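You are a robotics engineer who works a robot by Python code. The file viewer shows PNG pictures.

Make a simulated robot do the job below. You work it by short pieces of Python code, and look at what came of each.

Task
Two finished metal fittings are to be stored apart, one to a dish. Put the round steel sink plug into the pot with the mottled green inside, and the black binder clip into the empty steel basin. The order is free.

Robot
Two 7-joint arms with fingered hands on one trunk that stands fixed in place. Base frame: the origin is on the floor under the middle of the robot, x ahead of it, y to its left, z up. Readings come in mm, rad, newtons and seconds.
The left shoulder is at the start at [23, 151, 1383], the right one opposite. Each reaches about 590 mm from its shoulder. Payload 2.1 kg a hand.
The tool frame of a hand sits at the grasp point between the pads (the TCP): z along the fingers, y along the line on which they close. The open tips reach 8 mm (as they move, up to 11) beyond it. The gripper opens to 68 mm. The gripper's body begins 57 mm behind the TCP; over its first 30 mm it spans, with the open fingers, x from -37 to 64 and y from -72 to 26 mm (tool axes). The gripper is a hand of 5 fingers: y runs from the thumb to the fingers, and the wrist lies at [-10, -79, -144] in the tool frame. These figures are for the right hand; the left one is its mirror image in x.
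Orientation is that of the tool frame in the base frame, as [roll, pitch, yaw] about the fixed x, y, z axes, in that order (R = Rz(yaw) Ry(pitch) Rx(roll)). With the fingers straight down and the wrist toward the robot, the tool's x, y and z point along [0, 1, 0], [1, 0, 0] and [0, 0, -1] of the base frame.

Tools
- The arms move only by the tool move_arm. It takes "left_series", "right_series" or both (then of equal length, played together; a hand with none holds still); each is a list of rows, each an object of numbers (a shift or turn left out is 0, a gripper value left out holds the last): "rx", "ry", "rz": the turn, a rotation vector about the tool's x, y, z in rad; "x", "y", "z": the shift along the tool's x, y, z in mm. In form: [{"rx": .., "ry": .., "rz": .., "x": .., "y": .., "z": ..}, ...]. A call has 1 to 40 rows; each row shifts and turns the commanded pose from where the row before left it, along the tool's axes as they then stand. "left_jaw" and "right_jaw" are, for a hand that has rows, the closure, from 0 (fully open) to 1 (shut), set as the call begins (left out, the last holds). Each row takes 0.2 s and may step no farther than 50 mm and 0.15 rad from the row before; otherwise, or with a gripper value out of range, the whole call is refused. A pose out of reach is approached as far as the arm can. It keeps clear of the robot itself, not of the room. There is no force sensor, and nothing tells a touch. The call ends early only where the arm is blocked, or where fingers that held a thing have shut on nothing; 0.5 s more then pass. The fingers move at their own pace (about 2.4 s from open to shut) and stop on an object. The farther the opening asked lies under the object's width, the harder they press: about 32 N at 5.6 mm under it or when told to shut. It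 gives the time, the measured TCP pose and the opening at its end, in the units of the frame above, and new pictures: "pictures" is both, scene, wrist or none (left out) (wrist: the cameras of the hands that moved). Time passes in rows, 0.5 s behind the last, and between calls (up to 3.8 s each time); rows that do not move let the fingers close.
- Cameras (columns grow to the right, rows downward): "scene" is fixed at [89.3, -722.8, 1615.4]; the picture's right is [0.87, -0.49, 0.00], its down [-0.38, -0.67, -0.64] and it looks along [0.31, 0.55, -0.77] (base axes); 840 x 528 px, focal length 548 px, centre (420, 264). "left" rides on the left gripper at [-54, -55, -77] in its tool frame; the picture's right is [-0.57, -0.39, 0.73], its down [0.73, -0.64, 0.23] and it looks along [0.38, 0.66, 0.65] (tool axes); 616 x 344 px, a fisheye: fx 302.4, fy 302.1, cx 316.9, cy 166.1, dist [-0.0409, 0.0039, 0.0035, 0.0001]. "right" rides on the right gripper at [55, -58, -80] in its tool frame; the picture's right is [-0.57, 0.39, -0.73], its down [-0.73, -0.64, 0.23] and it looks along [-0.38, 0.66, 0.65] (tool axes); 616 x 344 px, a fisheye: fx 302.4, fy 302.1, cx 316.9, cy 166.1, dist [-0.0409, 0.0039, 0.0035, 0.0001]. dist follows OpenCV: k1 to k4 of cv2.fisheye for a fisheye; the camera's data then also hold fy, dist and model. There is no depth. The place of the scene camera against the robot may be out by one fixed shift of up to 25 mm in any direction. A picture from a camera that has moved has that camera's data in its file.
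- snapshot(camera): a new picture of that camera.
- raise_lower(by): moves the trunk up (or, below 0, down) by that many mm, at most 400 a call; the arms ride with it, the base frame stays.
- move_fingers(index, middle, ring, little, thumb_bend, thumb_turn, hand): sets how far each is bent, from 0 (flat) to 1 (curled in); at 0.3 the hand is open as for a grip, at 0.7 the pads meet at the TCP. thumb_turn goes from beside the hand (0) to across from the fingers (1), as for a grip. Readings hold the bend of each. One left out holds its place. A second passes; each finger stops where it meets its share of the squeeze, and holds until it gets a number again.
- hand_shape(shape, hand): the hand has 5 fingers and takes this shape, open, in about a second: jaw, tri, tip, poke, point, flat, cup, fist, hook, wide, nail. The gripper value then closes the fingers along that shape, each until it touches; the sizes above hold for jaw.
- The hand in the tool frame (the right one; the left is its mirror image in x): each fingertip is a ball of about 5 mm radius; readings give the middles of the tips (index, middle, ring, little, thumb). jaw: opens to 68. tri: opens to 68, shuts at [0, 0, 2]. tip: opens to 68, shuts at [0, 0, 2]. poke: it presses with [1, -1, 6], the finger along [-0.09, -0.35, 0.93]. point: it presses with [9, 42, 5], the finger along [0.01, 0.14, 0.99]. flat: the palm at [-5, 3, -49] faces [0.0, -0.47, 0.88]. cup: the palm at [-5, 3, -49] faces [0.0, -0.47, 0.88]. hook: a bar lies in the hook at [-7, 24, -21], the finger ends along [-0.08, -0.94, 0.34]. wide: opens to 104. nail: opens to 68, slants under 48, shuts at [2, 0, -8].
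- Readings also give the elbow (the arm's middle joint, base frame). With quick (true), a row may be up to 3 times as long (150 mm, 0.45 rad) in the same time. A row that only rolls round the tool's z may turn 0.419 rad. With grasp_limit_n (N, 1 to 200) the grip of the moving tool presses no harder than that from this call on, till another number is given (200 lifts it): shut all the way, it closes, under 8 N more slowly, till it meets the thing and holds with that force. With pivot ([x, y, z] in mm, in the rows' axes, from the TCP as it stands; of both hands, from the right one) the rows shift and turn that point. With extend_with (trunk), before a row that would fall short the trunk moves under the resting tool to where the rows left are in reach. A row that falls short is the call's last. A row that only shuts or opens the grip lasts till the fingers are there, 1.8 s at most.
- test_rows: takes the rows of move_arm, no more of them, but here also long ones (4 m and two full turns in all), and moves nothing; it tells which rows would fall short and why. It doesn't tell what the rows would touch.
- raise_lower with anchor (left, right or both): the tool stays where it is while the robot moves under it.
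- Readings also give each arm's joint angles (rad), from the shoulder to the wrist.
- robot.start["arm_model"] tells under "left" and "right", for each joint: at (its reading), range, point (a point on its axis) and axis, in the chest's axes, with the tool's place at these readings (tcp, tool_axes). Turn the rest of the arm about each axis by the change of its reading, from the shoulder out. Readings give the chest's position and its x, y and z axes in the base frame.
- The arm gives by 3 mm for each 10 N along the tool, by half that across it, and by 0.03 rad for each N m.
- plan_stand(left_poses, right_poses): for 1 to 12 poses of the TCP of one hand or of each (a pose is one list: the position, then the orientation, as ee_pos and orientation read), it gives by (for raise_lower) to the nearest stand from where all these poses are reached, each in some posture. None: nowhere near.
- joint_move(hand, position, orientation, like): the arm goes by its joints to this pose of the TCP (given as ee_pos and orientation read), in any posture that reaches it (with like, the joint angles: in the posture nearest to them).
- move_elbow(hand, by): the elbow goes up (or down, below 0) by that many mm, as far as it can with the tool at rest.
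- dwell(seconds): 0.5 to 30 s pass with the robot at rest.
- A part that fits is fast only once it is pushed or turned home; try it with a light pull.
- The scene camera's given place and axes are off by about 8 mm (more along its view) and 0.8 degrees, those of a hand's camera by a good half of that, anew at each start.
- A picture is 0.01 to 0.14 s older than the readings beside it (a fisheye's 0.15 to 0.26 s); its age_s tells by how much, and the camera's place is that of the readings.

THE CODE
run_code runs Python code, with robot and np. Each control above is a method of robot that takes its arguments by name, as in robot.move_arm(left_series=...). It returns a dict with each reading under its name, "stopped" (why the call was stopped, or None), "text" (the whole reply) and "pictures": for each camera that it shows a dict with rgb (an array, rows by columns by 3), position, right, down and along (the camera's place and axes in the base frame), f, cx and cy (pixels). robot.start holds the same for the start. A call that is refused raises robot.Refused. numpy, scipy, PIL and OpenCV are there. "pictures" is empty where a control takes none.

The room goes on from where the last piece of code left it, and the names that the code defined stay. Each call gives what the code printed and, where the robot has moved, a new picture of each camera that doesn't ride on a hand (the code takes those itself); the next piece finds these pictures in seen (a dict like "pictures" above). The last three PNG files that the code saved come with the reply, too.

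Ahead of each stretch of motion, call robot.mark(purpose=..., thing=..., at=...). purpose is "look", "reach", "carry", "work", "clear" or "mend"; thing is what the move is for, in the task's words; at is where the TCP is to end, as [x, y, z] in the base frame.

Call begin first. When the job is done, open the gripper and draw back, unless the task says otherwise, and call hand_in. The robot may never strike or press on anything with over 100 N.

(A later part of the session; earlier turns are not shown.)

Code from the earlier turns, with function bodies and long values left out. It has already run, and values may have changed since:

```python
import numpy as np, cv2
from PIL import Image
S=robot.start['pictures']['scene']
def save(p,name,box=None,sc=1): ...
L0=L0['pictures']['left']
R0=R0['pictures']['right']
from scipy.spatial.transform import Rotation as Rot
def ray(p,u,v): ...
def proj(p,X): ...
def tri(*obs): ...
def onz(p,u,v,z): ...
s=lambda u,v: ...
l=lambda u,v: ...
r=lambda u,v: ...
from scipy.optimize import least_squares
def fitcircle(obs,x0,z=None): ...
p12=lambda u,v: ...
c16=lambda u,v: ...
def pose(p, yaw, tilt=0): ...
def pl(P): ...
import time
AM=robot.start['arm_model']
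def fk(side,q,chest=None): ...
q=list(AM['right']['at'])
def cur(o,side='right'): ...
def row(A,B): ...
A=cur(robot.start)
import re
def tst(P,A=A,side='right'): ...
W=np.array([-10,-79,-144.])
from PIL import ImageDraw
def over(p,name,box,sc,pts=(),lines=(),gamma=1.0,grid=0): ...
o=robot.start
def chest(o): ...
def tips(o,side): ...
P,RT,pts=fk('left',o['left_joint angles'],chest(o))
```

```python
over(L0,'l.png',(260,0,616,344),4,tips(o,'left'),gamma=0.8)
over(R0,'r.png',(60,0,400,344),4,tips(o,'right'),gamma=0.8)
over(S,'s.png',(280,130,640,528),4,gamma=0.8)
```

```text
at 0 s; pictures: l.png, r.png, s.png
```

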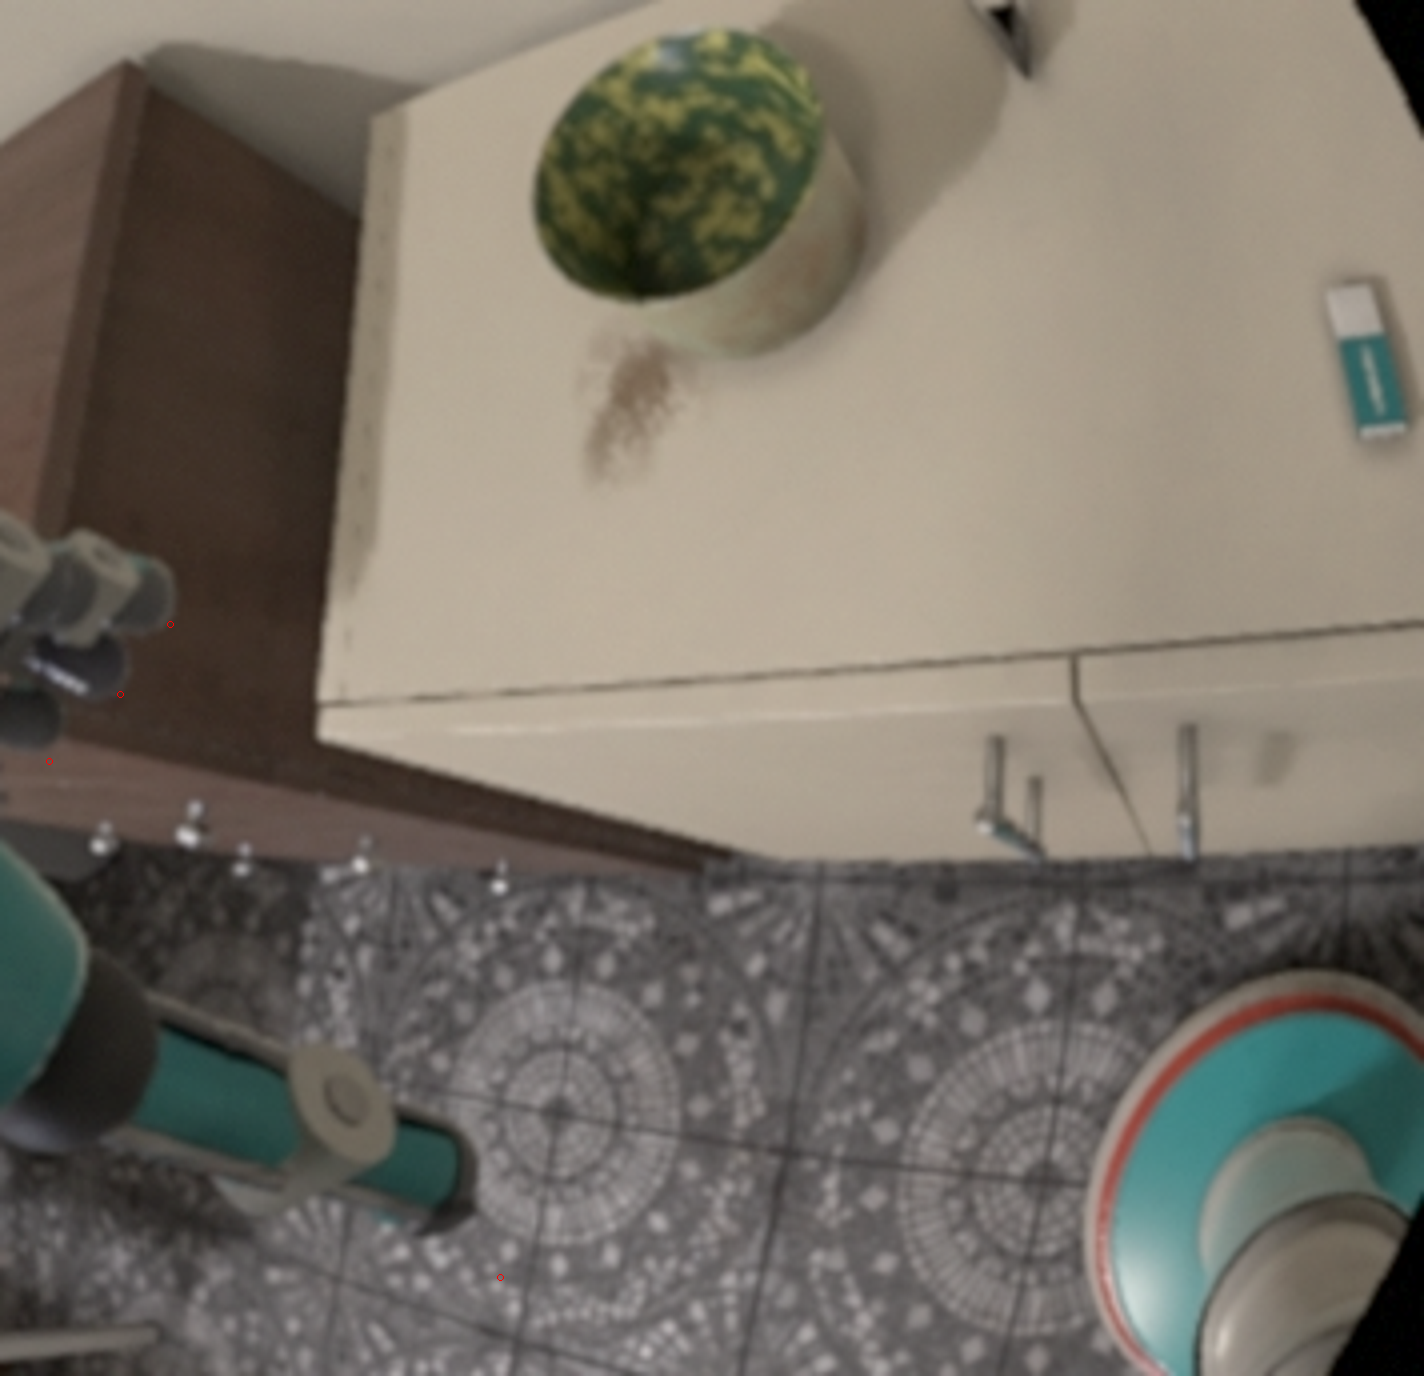

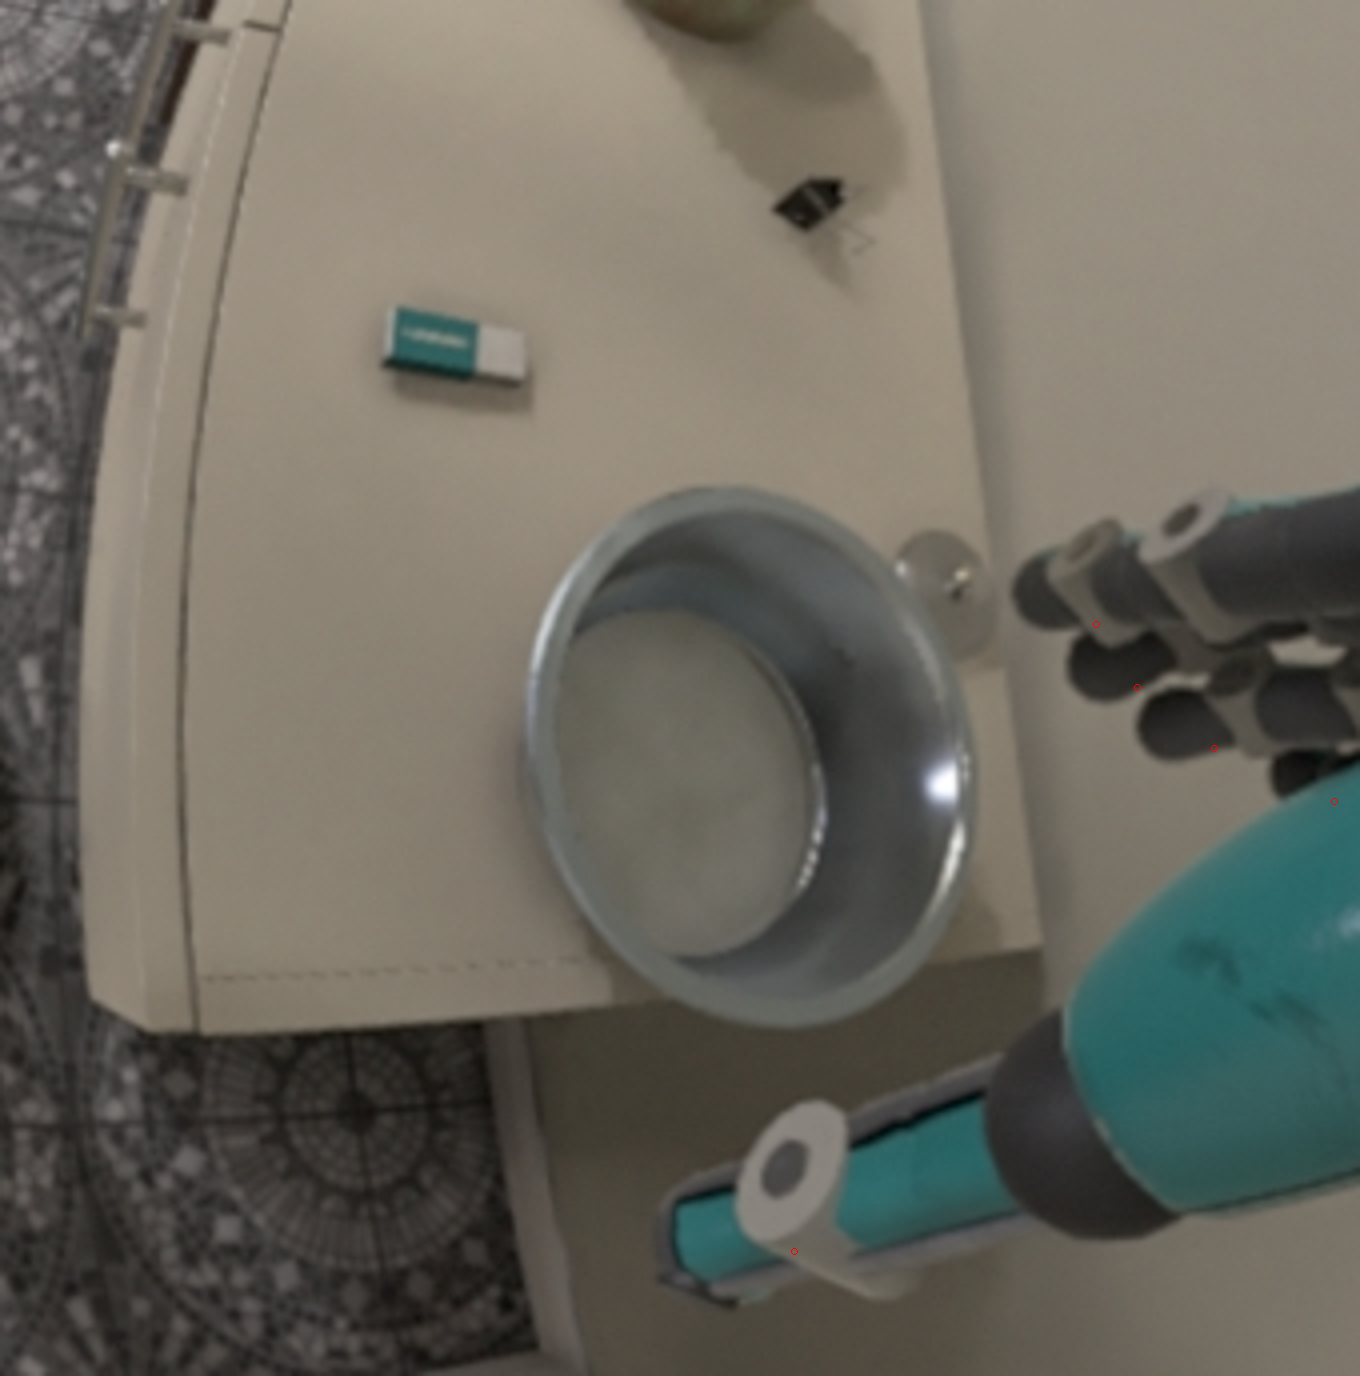

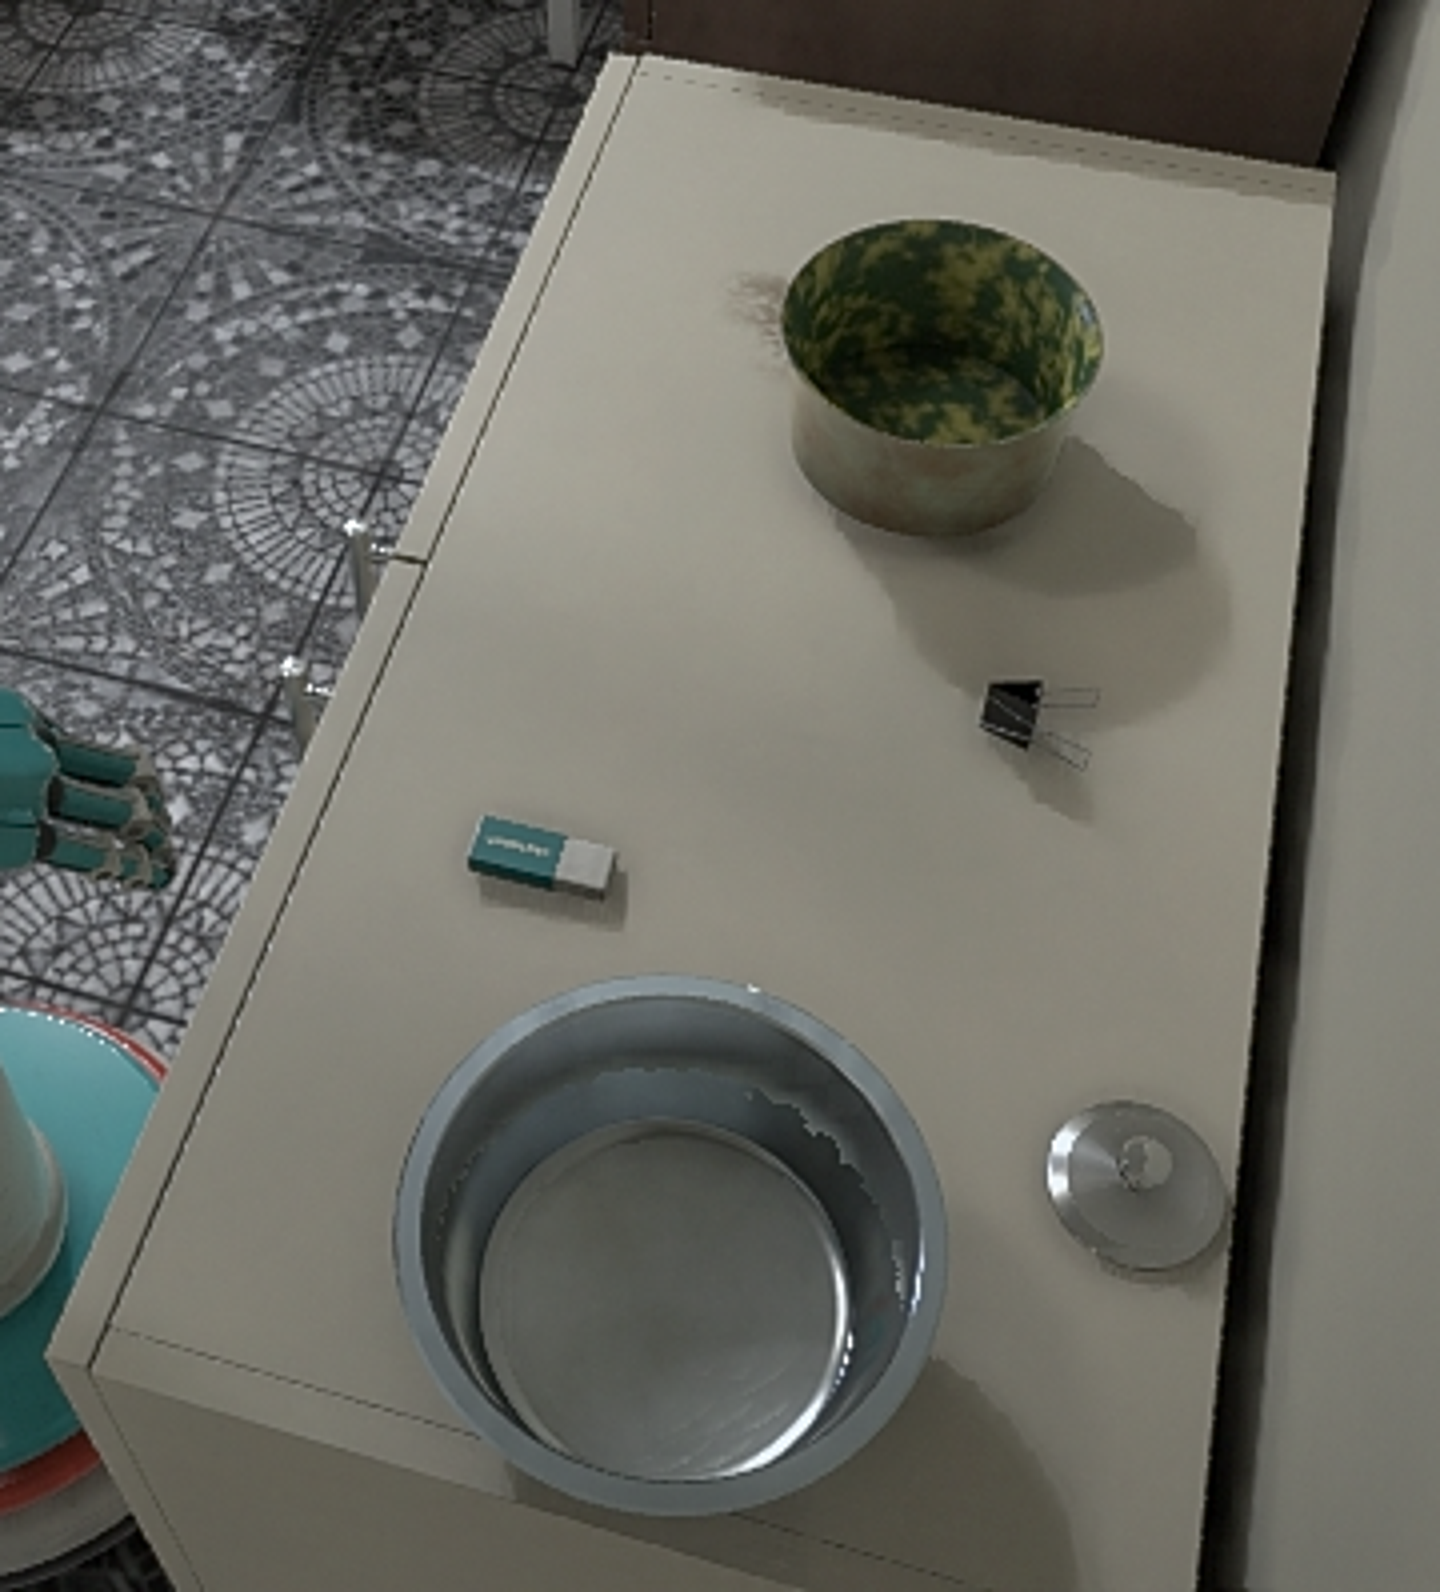

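```python
PIC={'S':('s',S),'L0':('l',L0),'R0':('r',R0)}
def corr(p,c):
    M=np.array([p['right'],p['down'],p['along']]).T
    q=dict(p);q['position']=np.array(p['position'])+M@c[:3];M2=M@Rot.from_rotvec(c[3:]).as_matrix()
    q['right'],q['down'],q['along']=M2.T;return q
sa=lambda u,v:('S',280+u/4,130+v/4);la=lambda u,v:('L0',260+u/4,v/4);ra=lambda u,v:('R0',60+u/4,v/4)
# name: (obs, zconstraint)
PTS={'split':([sa(427,563),la(1074,654),ra(279,29)],'T'),
'flf':([sa(640,56),la(320,707)],'T'),'flb':([sa(1335,173),la(373,119)],'T'),
'nrf':([sa(91,1367),ra(197,1033)],'T'),
'e1':([sa(565,837),la(1339,338),ra(479,321)],'E'),'e2':([sa(554,877),la(1383,331),ra(475,367)],'E'),
'e3':([sa(486,816),la(1359,428),ra(397,307)],'E'),'e4':([sa(616,849),la(1329,289),ra(526,331)],'E'),
'etxt':([sa(518,846),la(1373,381),ra(434,337)],'E'),
'h1':([sa(354,527),la(986,822)],None),'h2':([sa(290,665),la(1186,820),ra(116,150)],None),
'ctip':([sa(980,727),la(1030,80),ra(772,209)],'T'),
'f1':([sa(375,487),la(560,1113)],0),'f2':([sa(270,715),la(787,1157)],0),
}
tl,tr=tips(o,'left'),tips(o,'right')
KN=[(('S',130+903/6,462/6),tl[4],1),(('S',130+1218/6,375/6),tl[0],1),(('S',958/4,230+548/4),tr[4],1.5),
(ra(1050,593),tr[0],3),(ra(1104,666),tr[1],3),(ra(1173,725),tr[2],3),(ra(715,1240),tr[4],5),
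(la(137,594),tl[0],3),(la(92,664),tl[1],3),(la(26,714),tl[2],3),(la(425,1172),tl[4],5)]
sb=lambda u,v:('S',360+u/4,160+v/4)
CIR={'basin':([sb(75,1110),sb(350,853),sb(628,1130),sb(350,1396),sb(150,930),sb(545,930),sb(555,1305),sb(150,1305),ra(527,720),ra(720,486),ra(976,790),ra(790,1027)],[274,-475,864,98]),
'pot':([sa(781,320),sa(930,218),sa(1105,340),sa(960,446),la(533,200),la(715,28),la(827,125),la(640,302)],[620,-160,870,78])}
sp=lambda u,v:('S',525+u/12,390+v/12)
def BA():
    names=list(PTS);cn=list(CIR)
    x0=[np.zeros(18),[782,794]]+[tri(*[(PIC[a][1],u,v) for a,u,v in PTS[n][0]])[0] for n in names]+[CIR[n][1] for n in cn]
    x0=np.concatenate(x0)
    def un(x):
        C={k:x[6*i:6*i+6]*np.array([1,1,1,.001,.001,.001]) for i,k in enumerate('slr')}
        return C,{k:corr(p,C[c]) for k,(c,p) in PIC.items()},x[20:20+3*len(names)].reshape(-1,3),x[20+3*len(names):].reshape(-1,4)
    def f(x,v=False):
        C,Q,X,CC=un(x);r=[x[:3]/12,x[3:6]/10,x[6:9]/3.5,x[9:12]/6,x[12:15]/3.5,x[15:18]/6]
        for n,P in zip(names,X):
            e=[proj(Q[a],P)[0]-(u,w) for a,u,w in PTS[n][0]];r+=[k/0.7 for k in e]
            zc=PTS[n][1]
            if zc is not None: r.append([(P[2]-{'T':x[18],'E':x[19],0:0}[zc])/0.7])
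            if v: print(n,P.round(1),np.round(e,1).tolist())
        for (a,u,w),P,sg in KN:
            e=proj(Q[a],P)[0]-(u,w);r.append(e/sg)
            if v: print('kn',a,e.round(1))
        for n,c in zip(cn,CC):
            e=np.array([np.linalg.norm(onz(Q[a],u,w,c[2])[:2]-c[:2])-c[3] for a,u,w in CIR[n][0]]);r.append(e/1.0)
            if v: print(n,c.round(1),e.round(1))
        return np.concatenate(r)
    R=least_squares(f,x0,loss='soft_l1');f(R.x,True);print('table',R.x[18:20],'cams',R.x[:18].round(1).reshape(3,6))
    return un(R.x)[:2]
CAL,Q=BA()
nrm=np.array([0.7071,-0.7071,0])
for u,v in [(487,1025),(540,1350)]: 
    X=onz(Q['R0'],*ra(u,v)[1:],0);print('baseboard',X,X@nrm)
X=onz(Q['R0'],*ra(1042,945)[1:],790);print('back corner',X,X@nrm)
```

```text
split [ 353.7 -113.3  800.5] [[-0.0, -0.3], [0.3, -0.0], [0.1, -0.2]]
flf [633.9 168.  800.6] [[-0.3, -0.1], [-0.0, -0.3]]
flb [ 919.8 -112.2  800.6] [[0.0, -0.0], [0.1, 0.0]]
nrf [  73.5 -395.2  800.7] [[-0.4, 0.5], [0.2, -0.7]]
e1 [ 335.6 -286.5  812.9] [[0.6, -0.5], [0.3, 0.3], [-0.1, 0.3]]
e2 [ 321.2 -301.4  812.9] [[0.1, -0.3], [0.1, 0.5], [0.4, 0.3]]
e3 [ 309.7 -260.8  812.7] [[0.1, -0.1], [0.3, -0.3], [-0.2, -0.2]]
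e4 [ 350.6 -302.2  812.9] [[0.0, -0.3], [-0.2, 0.1], [0.0, 0.6]]
etxt [ 314.7 -280.7  812.8] [[0.0, -0.2], [0.1, 0.0], [0.1, 0.1]]
h1 [346.1 -39.5 753.5] [[0.2, -0.1], [0.1, 0.1]]
h2 [ 280.4 -103.7  752.1] [[-0.1, 0.5], [-0.1, -0.3], [-0.3, -0.5]]
ctip [ 529.6 -320.8  800.8] [[0.3, -0.1], [-0.0, 0.2], [-0.3, 0.4]]
f1 [600.3 591.8  -0. ] [[0.7, -0.6], [1.3, 1.0]]
f2 [394.5 392.7   0. ] [[-0.7, 0.4], [-0.9, -0.9]]
kn S [ 0.5 -1. ]
kn S [-1.8  0.6]
kn S [ 0.6 -0.7]
kn R0 [0.5 2. ]
kn R0 [-2.   0.1]
kn R0 [1.1 0.9]
kn R0 [2.1 0.4]
kn L0 [ 0.1 -0. ]
kn L0 [ 0.2 -1.2]
kn L0 [0.5 1.8]
kn L0 [-0.2 -1.2]
basin [ 273.  -475.6  875.1   96.7] [-0.5  0.   0.1  1.   0.4  1.7 -1.2  0.3 -0.5 -0.5 -0.5  0.2]
pot [ 604.6 -165.4  881.6   75.2] [ 0.4  0.4  1.  -0.2 -0.3 -1.4  0.5 -0.8]
table [800.64091232 812.8616507 ] cams [[ 11.9  -8.   -2.3  -2.8 -15.8  -2.2]
 [  3.5   4.4 -13.4   1.9   7.4   0.7]
 [  4.9   2.6   3.6   1.    1.1   5.9]]
baseboard [ 334.76367916 -721.23935535    0.        ] 746.699745700093
baseboard [  74.74654582 -973.35688362    0.        ] 741.1139349577928
back corner [ 364.77527087 -687.39392722  790.        ] 743.9888399670635
at 0 s; pictures: none, as the robot has not moved
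```

```python
def fkfull(side,q,ch):
    m=AM[side];R=np.eye(3);t=np.zeros(3);pts=[];axs=[]
    for i in range(7):
        p=np.array(m['point'][i]);a=np.array(m['axis'][i]);a=a/np.linalg.norm(a)
        pts.append(R@p+t);axs.append(R@a)
        Ri=Rot.from_rotvec(a*(q[i]-m['at'][i])).as_matrix()
        t=t+R@(p-Ri@p);R=R@Ri
    c,C=ch
    return C@(R@np.array(m['tcp'])+t)+c,C@R@np.array(m['tool_axes']).T,np.array(pts)@C.T+c,np.array(axs)@C.T
def circ(c,a,r,n=40):
    a=np.array(a,float);a/=np.linalg.norm(a);u=np.cross(a,[.3,.5,.8]);u/=np.linalg.norm(u);v=np.cross(a,u);t=np.linspace(0,2*np.pi,n+1)[:,None]
    return np.array(c)+r*(np.cos(t)*u+np.sin(t)*v)
def armlines(side,q,ch,tcp=None):
    P,RT,p,a=fkfull(side,q,ch)
    if tcp is not None: p=p+(tcp-P)
    Ls=[circ(p[5]+k*a[5],a[5],31) for k in(-31,0,31)]
    Ls+=[circ(p[5]+k*a[6],a[6],30) for k in(30,50,70)]
    Ls+=[circ(p[5]-k*a[4],a[4],32) for k in(40,70,100,130,160)]
    Ls+=[circ(p[3]+k*a[3],a[3],42) for k in(-40,0,40)]
    return Ls
over(Q['S'],'s.png',(0,200,340,400),4,tr,armlines('right',o['right_joint angles'],chest(o),cur(o)[0]),gamma=0.7)
PL=cur(o,'left')
gl=[[PL[0]+PL[1]@np.array([0,y,z]) for z in(-140,0)] for y in range(-80,41,20)]+[[PL[0]+PL[1]@np.array([0,y,z]) for y in(-80,40)] for z in range(-140,1,20)]
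over(Q['S'],'s2.png',(130,0,350,110),7,np.vstack([tl,Q['L0']['position']]),armlines('left',o['left_joint angles'],chest(o),PL[0])[3:],gamma=0.7)
over(Q['S'],'s3.png',(220,0,350,100),10,np.vstack([tl,Q['L0']['position']]),gl,gamma=0.7)
```

```text
at 0 s; pictures: s.png, s2.png, s3.png
```

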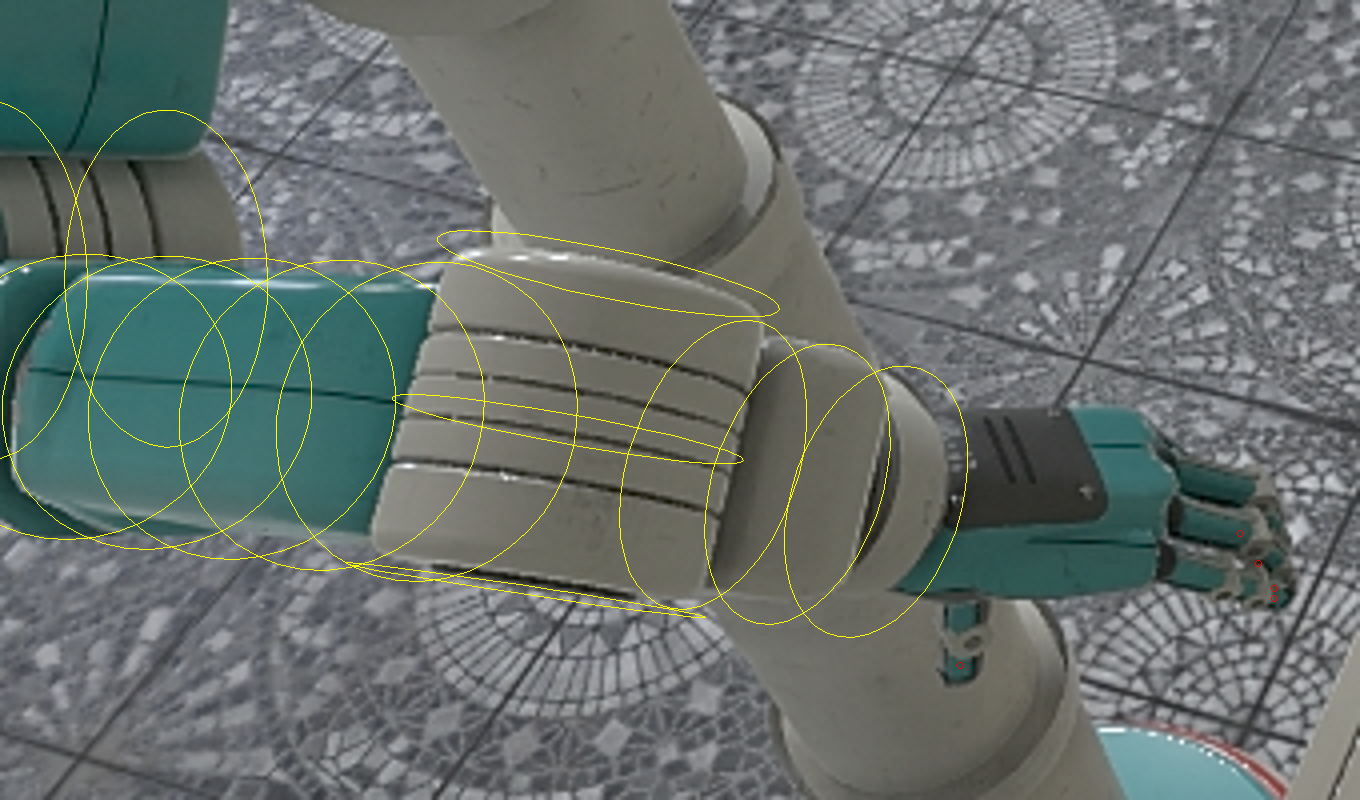

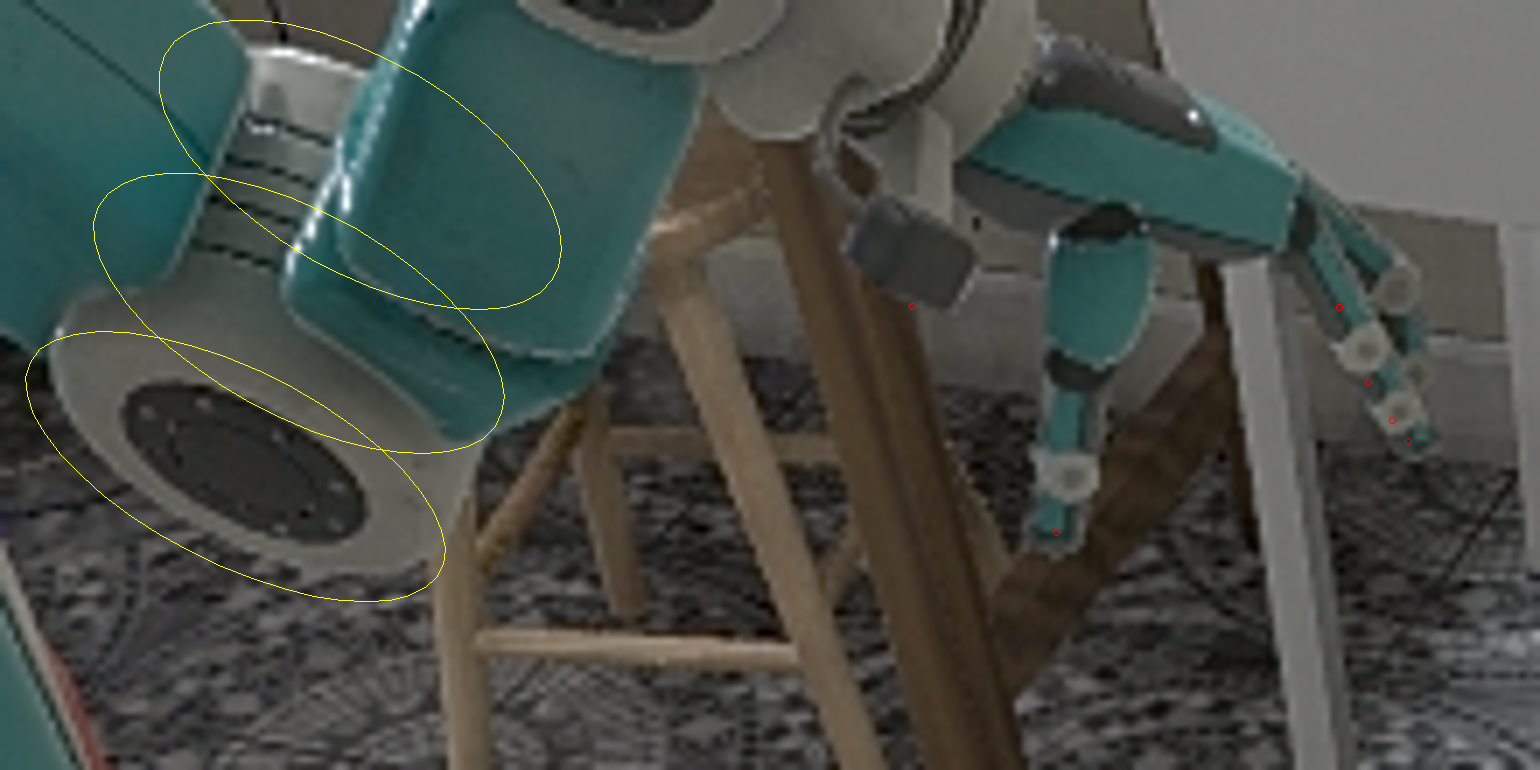

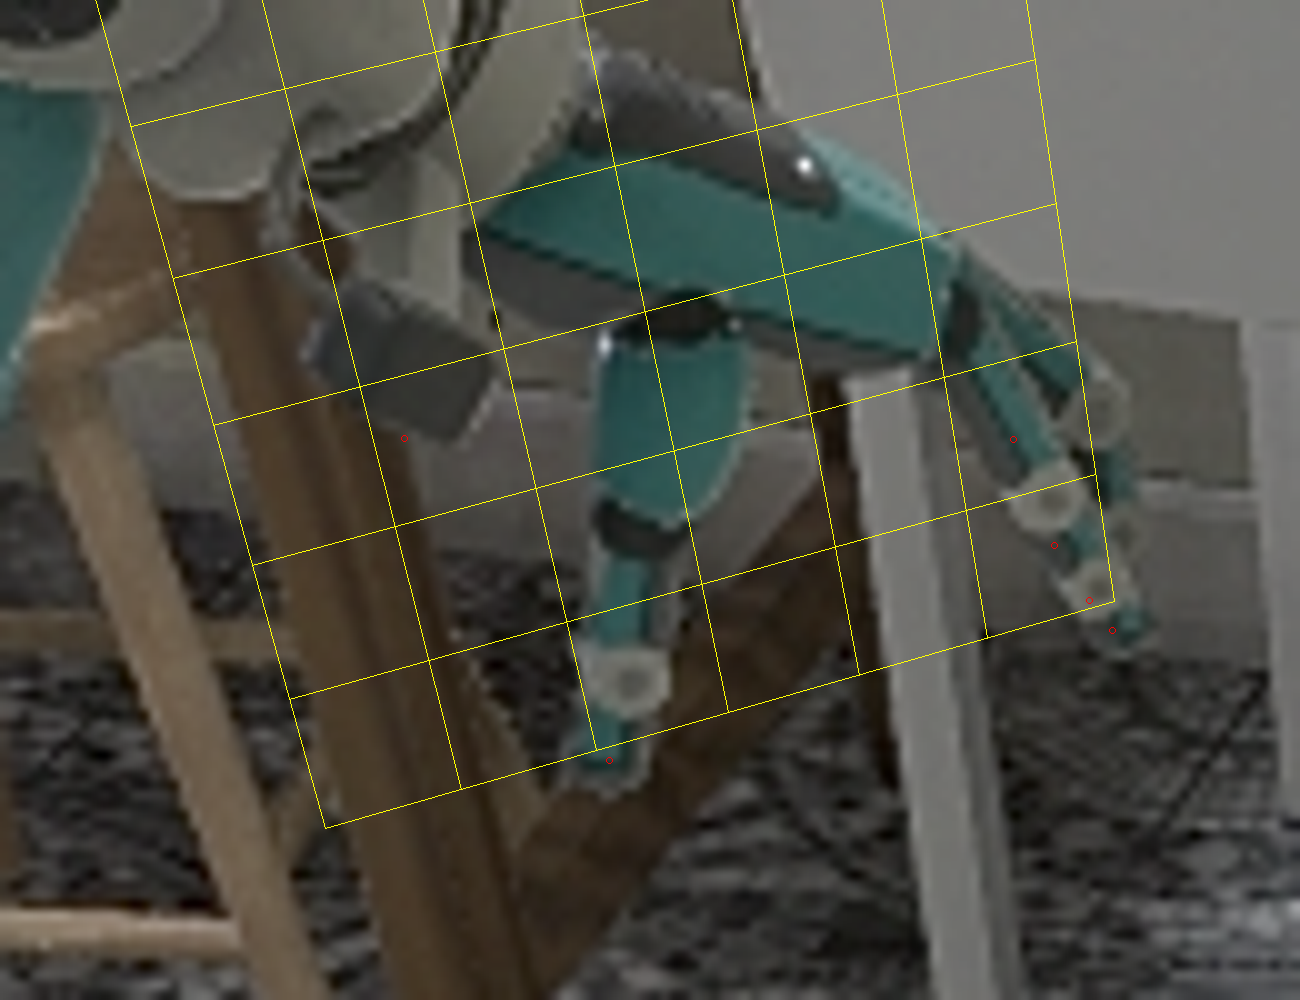

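```python
q_=lambda t:(Q[t[0]],t[1],t[2])
PLUGS=[sp(198,390),sp(430,182),sp(742,490),sp(520,695),sp(270,240),sp(650,290),sp(680,630),sp(290,580)]
print(fitcircle([q_(t) for t in PLUGS],[460,-520,35],803))
for z in (815,820,825,830): print(z,onz(*q_(sp(499,367)),z))
def pose(p,yaw,tilt=0,roll=0):
    R=Rot.from_euler('z',yaw,degrees=True).as_matrix()@Rot.from_euler('y',-tilt,degrees=True).as_matrix()@np.array([[0,1,0],[1,0,0],[0,0,-1.]])@Rot.from_euler('y',roll,degrees=True).as_matrix()
    return np.array(p,float),R
def dish(X,c):  # distance to an open cylinder wall c=(x,y,ztop,r)
    X=np.atleast_2d(X);r=np.linalg.norm(X[:,:2]-c[:2],axis=1)-c[3]
    return np.hypot(r,np.maximum(X[:,2]-c[2],0))
BAS=np.array([273,-475.6,875,97]);POT=np.array([604.6,-165.4,881.6,75.2])
sh=np.array([66,-151,930.])
def elbow(sh,w,sw):
    d=w-sh;D=np.linalg.norm(d);d/=D;a=(220**2-203**2+D*D)/(2*D);h=np.sqrt(max(220**2-a*a,0))
    rt=np.cross(d,[0,0,1]);rt/=np.linalg.norm(rt);dn=np.cross(d,rt)
    return sh+a*d+h*(np.cos(np.radians(sw))*dn+np.sin(np.radians(sw))*rt)
for tilt in (10,15,20,25,30):
  for roll in (-40,-30,-20,0,20,30,40):
    best=None
    for yaw in range(-130,30,2):
        P=pose([449,-525,818],yaw,tilt,roll);w=P[0]+P[1]@W;D=np.linalg.norm(w-sh)
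        if D>419: continue
        e=elbow(sh,w,45);cl=dish(w+(e-w)*np.linspace(0,1,20)[:,None],BAS).min()
        cam=P[0]+P[1]@np.array([55,-62,-85])
        if best is None or cl>best[0]: best=(round(cl),yaw,round(D),w.round().tolist(),cam.round().tolist())
    print(tilt,roll,best)
```

```text
(array([ 455.5, -526.2,   34.1]), array([ 0.7,  0.4,  0.4,  0.5,  0.2, -1.1,  0.3, -1.4]))
815 [ 458.9325117  -524.09262899  815.        ]
820 [ 456.72127218 -525.33408519  820.        ]
825 [ 454.51003266 -526.57554138  825.        ]
830 [ 452.29879314 -527.81699758  830.        ]
10 -40 (47, -26, 419, [398.0, -406.0, 919.0], [432.0, -409.0, 837.0])
10 -30 (48, -22, 419, [380.0, -429.0, 932.0], [419.0, -416.0, 853.0])
10 -20 None
10 0 None
10 20 (47, -76, 419, [368.0, -441.0, 934.0], [452.0, -444.0, 904.0])
10 30 (46, -104, 418, [395.0, -410.0, 922.0], [473.0, -450.0, 907.0])
10 40 (47, -118, 418, [406.0, -393.0, 907.0], [475.0, -450.0, 906.0])
15 -40 (47, -32, 418, [404.0, -397.0, 910.0], [443.0, -407.0, 831.0])
15 -30 (46, -34, 418, [393.0, -411.0, 923.0], [440.0, -410.0, 846.0])
15 -20 (46, -34, 418, [378.0, -429.0, 932.0], [431.0, -416.0, 861.0])
15 0 None
15 20 (46, -90, 418, [390.0, -415.0, 925.0], [472.0, -440.0, 897.0])
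15 30 (46, -106, 418, [401.0, -400.0, 913.0], [478.0, -444.0, 900.0])
15 40 (49, -118, 417, [409.0, -387.0, 898.0], [478.0, -443.0, 899.0])
20 -40 (47, -36, 417, [407.0, -389.0, 901.0], [451.0, -406.0, 825.0])
20 -30 (48, -42, 419, [403.0, -399.0, 913.0], [454.0, -408.0, 840.0])
20 -20 (44, -46, 417, [393.0, -410.0, 921.0], [452.0, -412.0, 854.0])
20 0 (47, -66, 418, [390.0, -416.0, 926.0], [464.0, -423.0, 877.0])
20 20 (44, -94, 417, [399.0, -402.0, 915.0], [478.0, -435.0, 890.0])
20 30 (49, -108, 418, [408.0, -391.0, 903.0], [483.0, -438.0, 892.0])
20 40 (52, -118, 418, [412.0, -381.0, 889.0], [481.0, -437.0, 891.0])
25 -40 (50, -40, 417, [411.0, -382.0, 890.0], [459.0, -407.0, 819.0])
25 -30 (47, -46, 417, [407.0, -390.0, 902.0], [461.0, -408.0, 834.0])
25 -20 (48, -54, 419, [405.0, -396.0, 910.0], [466.0, -411.0, 847.0])
25 0 (44, -72, 417, [399.0, -402.0, 915.0], [473.0, -420.0, 869.0])
25 20 (51, -98, 419, [409.0, -391.0, 904.0], [485.0, -431.0, 881.0])
25 30 (49, -108, 417, [410.0, -384.0, 893.0], [484.0, -433.0, 883.0])
25 40 (56, -118, 418, [415.0, -376.0, 879.0], [484.0, -432.0, 883.0])
30 -40 (52, -42, 416, [412.0, -377.0, 880.0], [463.0, -407.0, 813.0])
30 -30 (52, -50, 418, [412.0, -382.0, 891.0], [469.0, -408.0, 827.0])
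30 -20 (50, -58, 418, [410.0, -387.0, 899.0], [473.0, -411.0, 840.0])
30 0 (46, -76, 417, [405.0, -391.0, 903.0], [479.0, -418.0, 861.0])
30 20 (49, -98, 417, [410.0, -384.0, 893.0], [486.0, -426.0, 872.0])
30 30 (52, -108, 417, [412.0, -378.0, 882.0], [486.0, -427.0, 875.0])
30 40 (54, -116, 415, [412.0, -373.0, 868.0], [483.0, -426.0, 874.0])
at 0 s; pictures: none, as the robot has not moved
```

```python
def show(o,keys=('time_s','stopped','right_ee_pos','right_orientation','right_width','right_bend','right_fingertips','right_joint angles','right_elbow','left_ee_pos','left_elbow','chest position','chest axes','trunk travel left (down, up)')):
    for k in keys: print(k,o.get(k))
robot.mark(purpose='reach',thing='round steel sink plug',at=[455,-526,816])
o=robot.hand_shape(shape='tri',hand='right')
o=robot.raise_lower(by=-200,anchor='right');print(o['text'])
```

```text
time_s: 4.5
left_ee_pos: [299.9, -6.9, 989.9]
left_orientation: [-3.14, -0.001, 1.571]
left_width: 67.9
left_shape: jaw
left_bend: [0.3, 0.3, 0.3, 0.3, 0.3, 0.97]
left_fingertips: [[-4.1, 37.7, 1.9], [7.0, 38.6, 2.9], [18.4, 38.2, -0.2], [28.4, 37.6, -12.4], [-0.4, -38.5, 1.8]]
left_joint angles: [0.38, -0.154, -0.67, 2.169, -0.344, -1.983, 0.478]
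left_elbow: [118.2, 99.7, 986.2]
right_ee_pos: [104.3, -397.2, 1131.4]
right_orientation: [-3.14, -0.001, 1.57]
right_width: 64.4
right_shape: tri
right_bend: [0.31, 0.3, 0.95, 0.96, 0.33, 0.97]
right_fingertips: [[6.2, 38.1, 2.2], [-6.4, 39.1, 2.8], [-15.7, -5.4, -36.9], [-23.7, -6.2, -40.5], [0.1, -38.7, 0.7]]
right_joint angles: [-0.878, 0.855, 1.95, 1.991, 1.733, -1.908, -0.267]
right_elbow: [-75.4, -330.1, 1113.9]
trunk travel left (down, up): [-421.0, 482.0]
chest position: [13.4, -3.2, 1182.8]
chest axes: [[0.9984, 0.0001, -0.0569], [0.0, 1.0, 0.0024], [0.0569, -0.0024, 0.9984]]
at 5 s; pictures: scene
```

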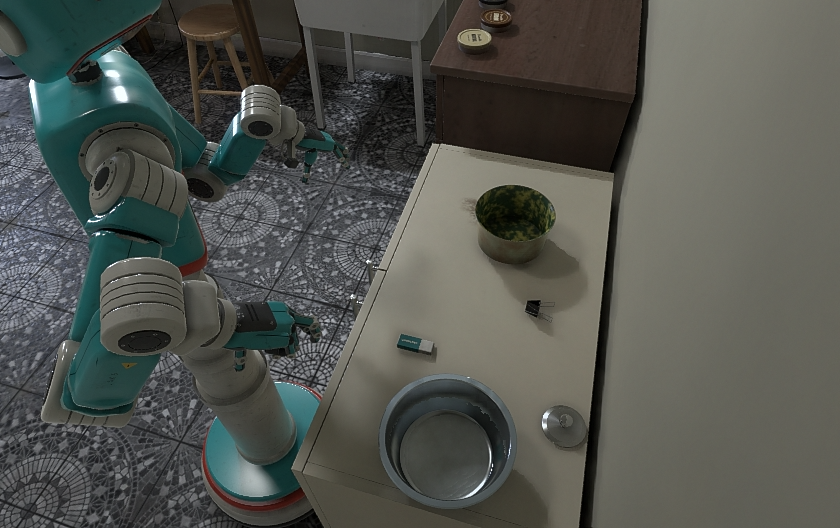

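```python
from scipy.spatial.transform import Slerp
from scipy.interpolate import PchipInterpolator
def path(Ps,v=35,w=0.12,nmin=3):
    # smooth eased path through poses
    seg=[max(np.linalg.norm(b[0]-a[0])/v,np.linalg.norm(Rot.from_matrix(a[1].T@b[1]).as_rotvec())/w,1e-3) for a,b in zip(Ps,Ps[1:])]
    t=np.r_[0,np.cumsum(seg)];n=int(min(40,max(nmin,np.ceil(t[-1]*1.25))))
    sp_=np.minimum(1,np.minimum(np.arange(n)+.8,n-np.arange(n)-.2)/(0.25*n+.3));u=np.r_[0,np.cumsum(sp_)];u=np.clip(u/u[-1]*t[-1],0,t[-1])
    X=PchipInterpolator(t,np.array([p[0] for p in Ps]))(u);Rs=Slerp(t,Rot.from_matrix([p[1] for p in Ps]))(u).as_matrix()
    return list(zip(X,Rs))
def rows(PP): return [row(a,b) for a,b in zip(PP,PP[1:])]
PP=path([cur(o),pose([420,-500,1135],-88,10,25)]);rr=rows(PP)
Lc=cur(o,'left');lr=rows(path([Lc,(Lc[0]+[0,80,0],Lc[1])],nmin=len(rr)))
t=robot.test_rows(right_series=rr,left_series=lr)['text'];print(len(rr),t)
if 'fall short' not in t:
    o=robot.move_arm(right_series=rr,left_series=lr,right_jaw=0.35,pictures='wrist');show(o)
    R1=o['pictures']['right'];L1=o['pictures']['left'];o1=o
    over(corr(R1,CAL['r']),'r.png',(0,0,616,344),2.5,np.vstack([tips(o,'right'),[455.5,-526,822]]),gamma=0.8)
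```

```text
17 every row is in reach
left fingertips at the last pose, as now bent (base frame): [[337.0, 69.0, 988.0], [338.0, 80.0, 987.0], [338.0, 91.0, 990.0], [336.0, 101.0, 1002.0], [260.0, 73.0, 989.0]]
right fingertips at the last pose, as now bent (base frame): [[428.0, -536.0, 1143.0], [417.0, -538.0, 1138.0], [390.0, -490.0, 1162.0], [381.0, -490.0, 1161.0], [419.0, -461.0, 1128.0]]
time_s 9.2
stopped None
right_ee_pos [418.8, -498.4, 1136.2]
right_orientation [2.946, -0.429, 0.12]
right_width 44.4
right_bend [0.44, 0.44, 0.95, 0.96, 0.45, 0.99]
right_fingertips [[6.0, 25.6, 2.7], [-5.6, 26.9, 2.8], [-16.7, -4.9, -36.3], [-24.3, -5.2, -40.4], [0.3, -27.0, 1.3]]
right_joint angles [-0.983, 2.114, 0.916, 0.866, 1.126, -1.037, 1.606]
right_elbow [150.0, -327.3, 1235.2]
left_ee_pos [299.6, 72.7, 990.7]
left_elbow [117.0, 171.4, 977.7]
chest position [16.2, -2.6, 1183.2]
chest axes [[0.9983, 0.0001, -0.0588], [0.0, 1.0, 0.0019], [0.0588, -0.0019, 0.9983]]
trunk travel left (down, up) [-421.0, 482.0]
at 9 s; pictures: scene, r.png
```

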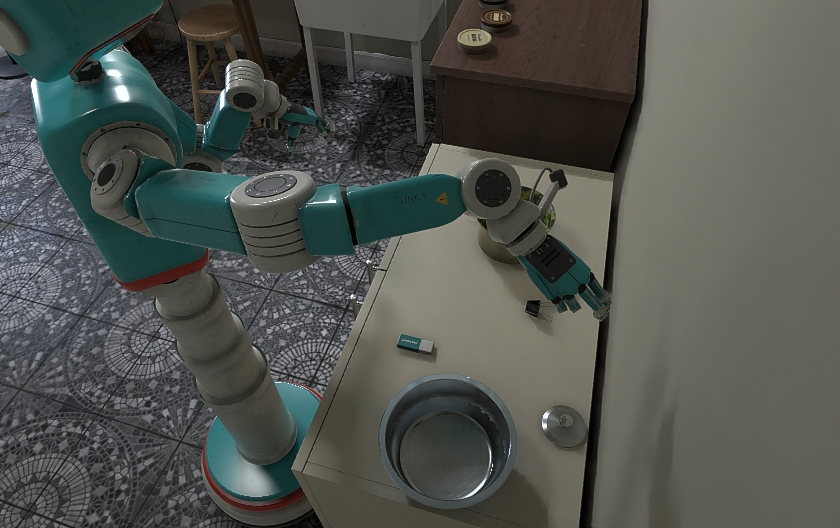

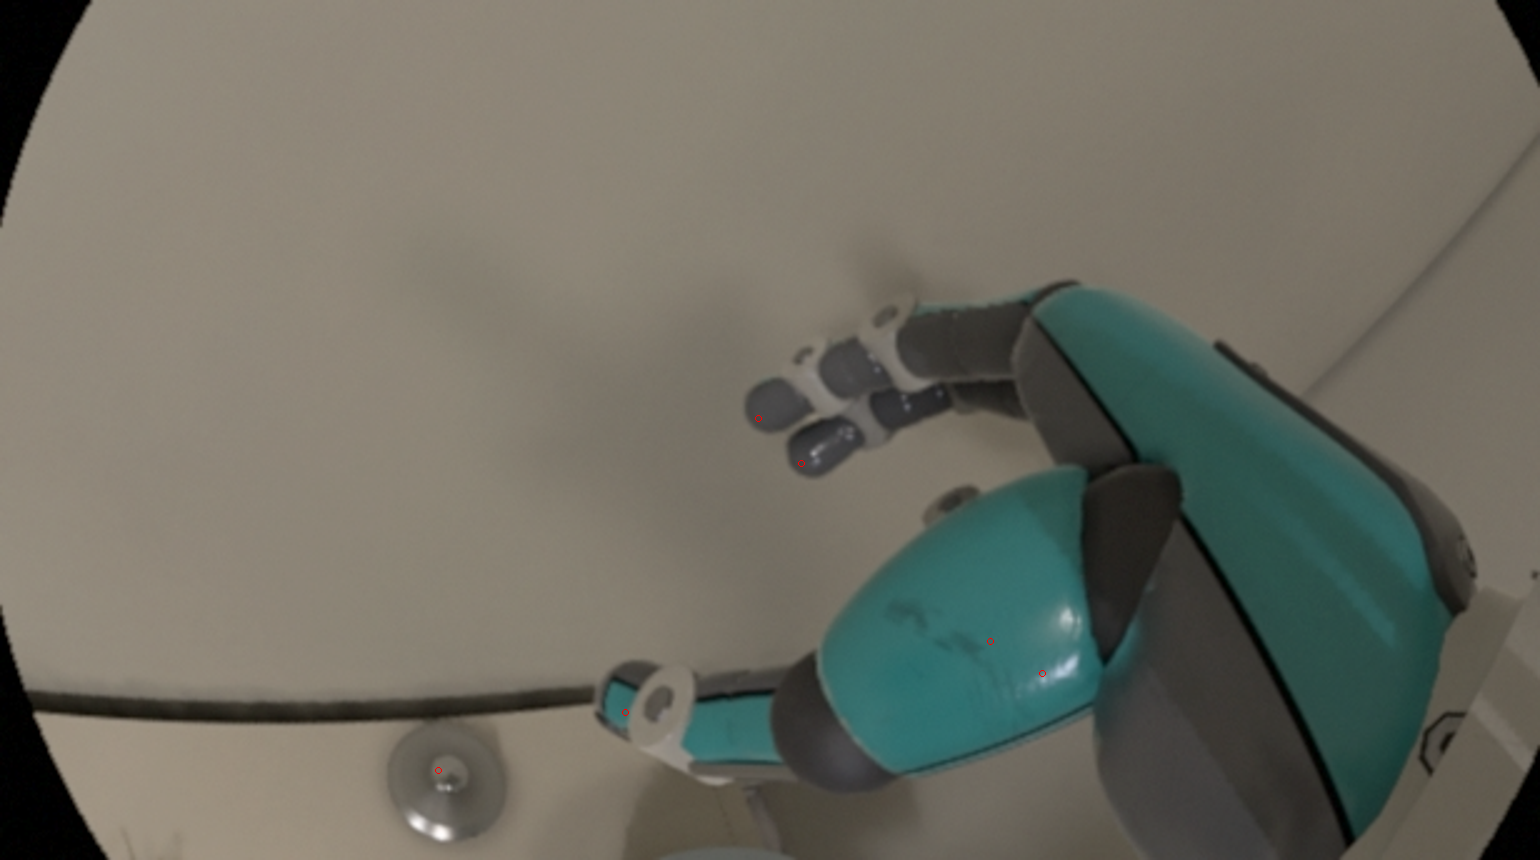

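```python
R1=robot.snapshot(camera='right')['pictures']['right'];L1=robot.snapshot(camera='left')['pictures']['left'];S1=seen['scene']
o=robot.raise_lower(by=-250);show(o);o2=o
R2=robot.snapshot(camera='right')['pictures']['right']
over(corr(R2,CAL['r']),'r.png',(0,0,616,344),2.5,np.vstack([tips(o,'right'),[455.5,-526,822]]),gamma=0.8)
over(corr(L1,CAL['l']),'l.png',(0,0,616,344),2.5,gamma=0.8)
```

```text
time_s 12.8
stopped None
right_ee_pos [417.9, -498.7, 887.4]
right_orientation [2.952, -0.428, 0.116]
right_width 44.3
right_bend [0.44, 0.44, 0.95, 0.96, 0.45, 0.98]
right_fingertips [[6.0, 25.6, 2.7], [-5.6, 26.9, 2.8], [-16.7, -4.9, -36.3], [-24.3, -5.2, -40.4], [1.5, -25.9, 2.2]]
right_joint angles [-0.524, 2.009, 0.585, 1.141, 1.126, -1.061, 1.712]
right_elbow [145.9, -340.7, 996.7]
left_ee_pos [300.2, 71.8, 738.4]
left_elbow [104.6, 110.1, 717.2]
chest position [46.0, -1.4, 934.1]
chest axes [[0.9815, 0.0003, -0.1916], [0.0, 1.0, 0.0018], [0.1916, -0.0017, 0.9815]]
trunk travel left (down, up) [-171.0, 732.0]
at 13 s; pictures: scene, r.png, l.png
```

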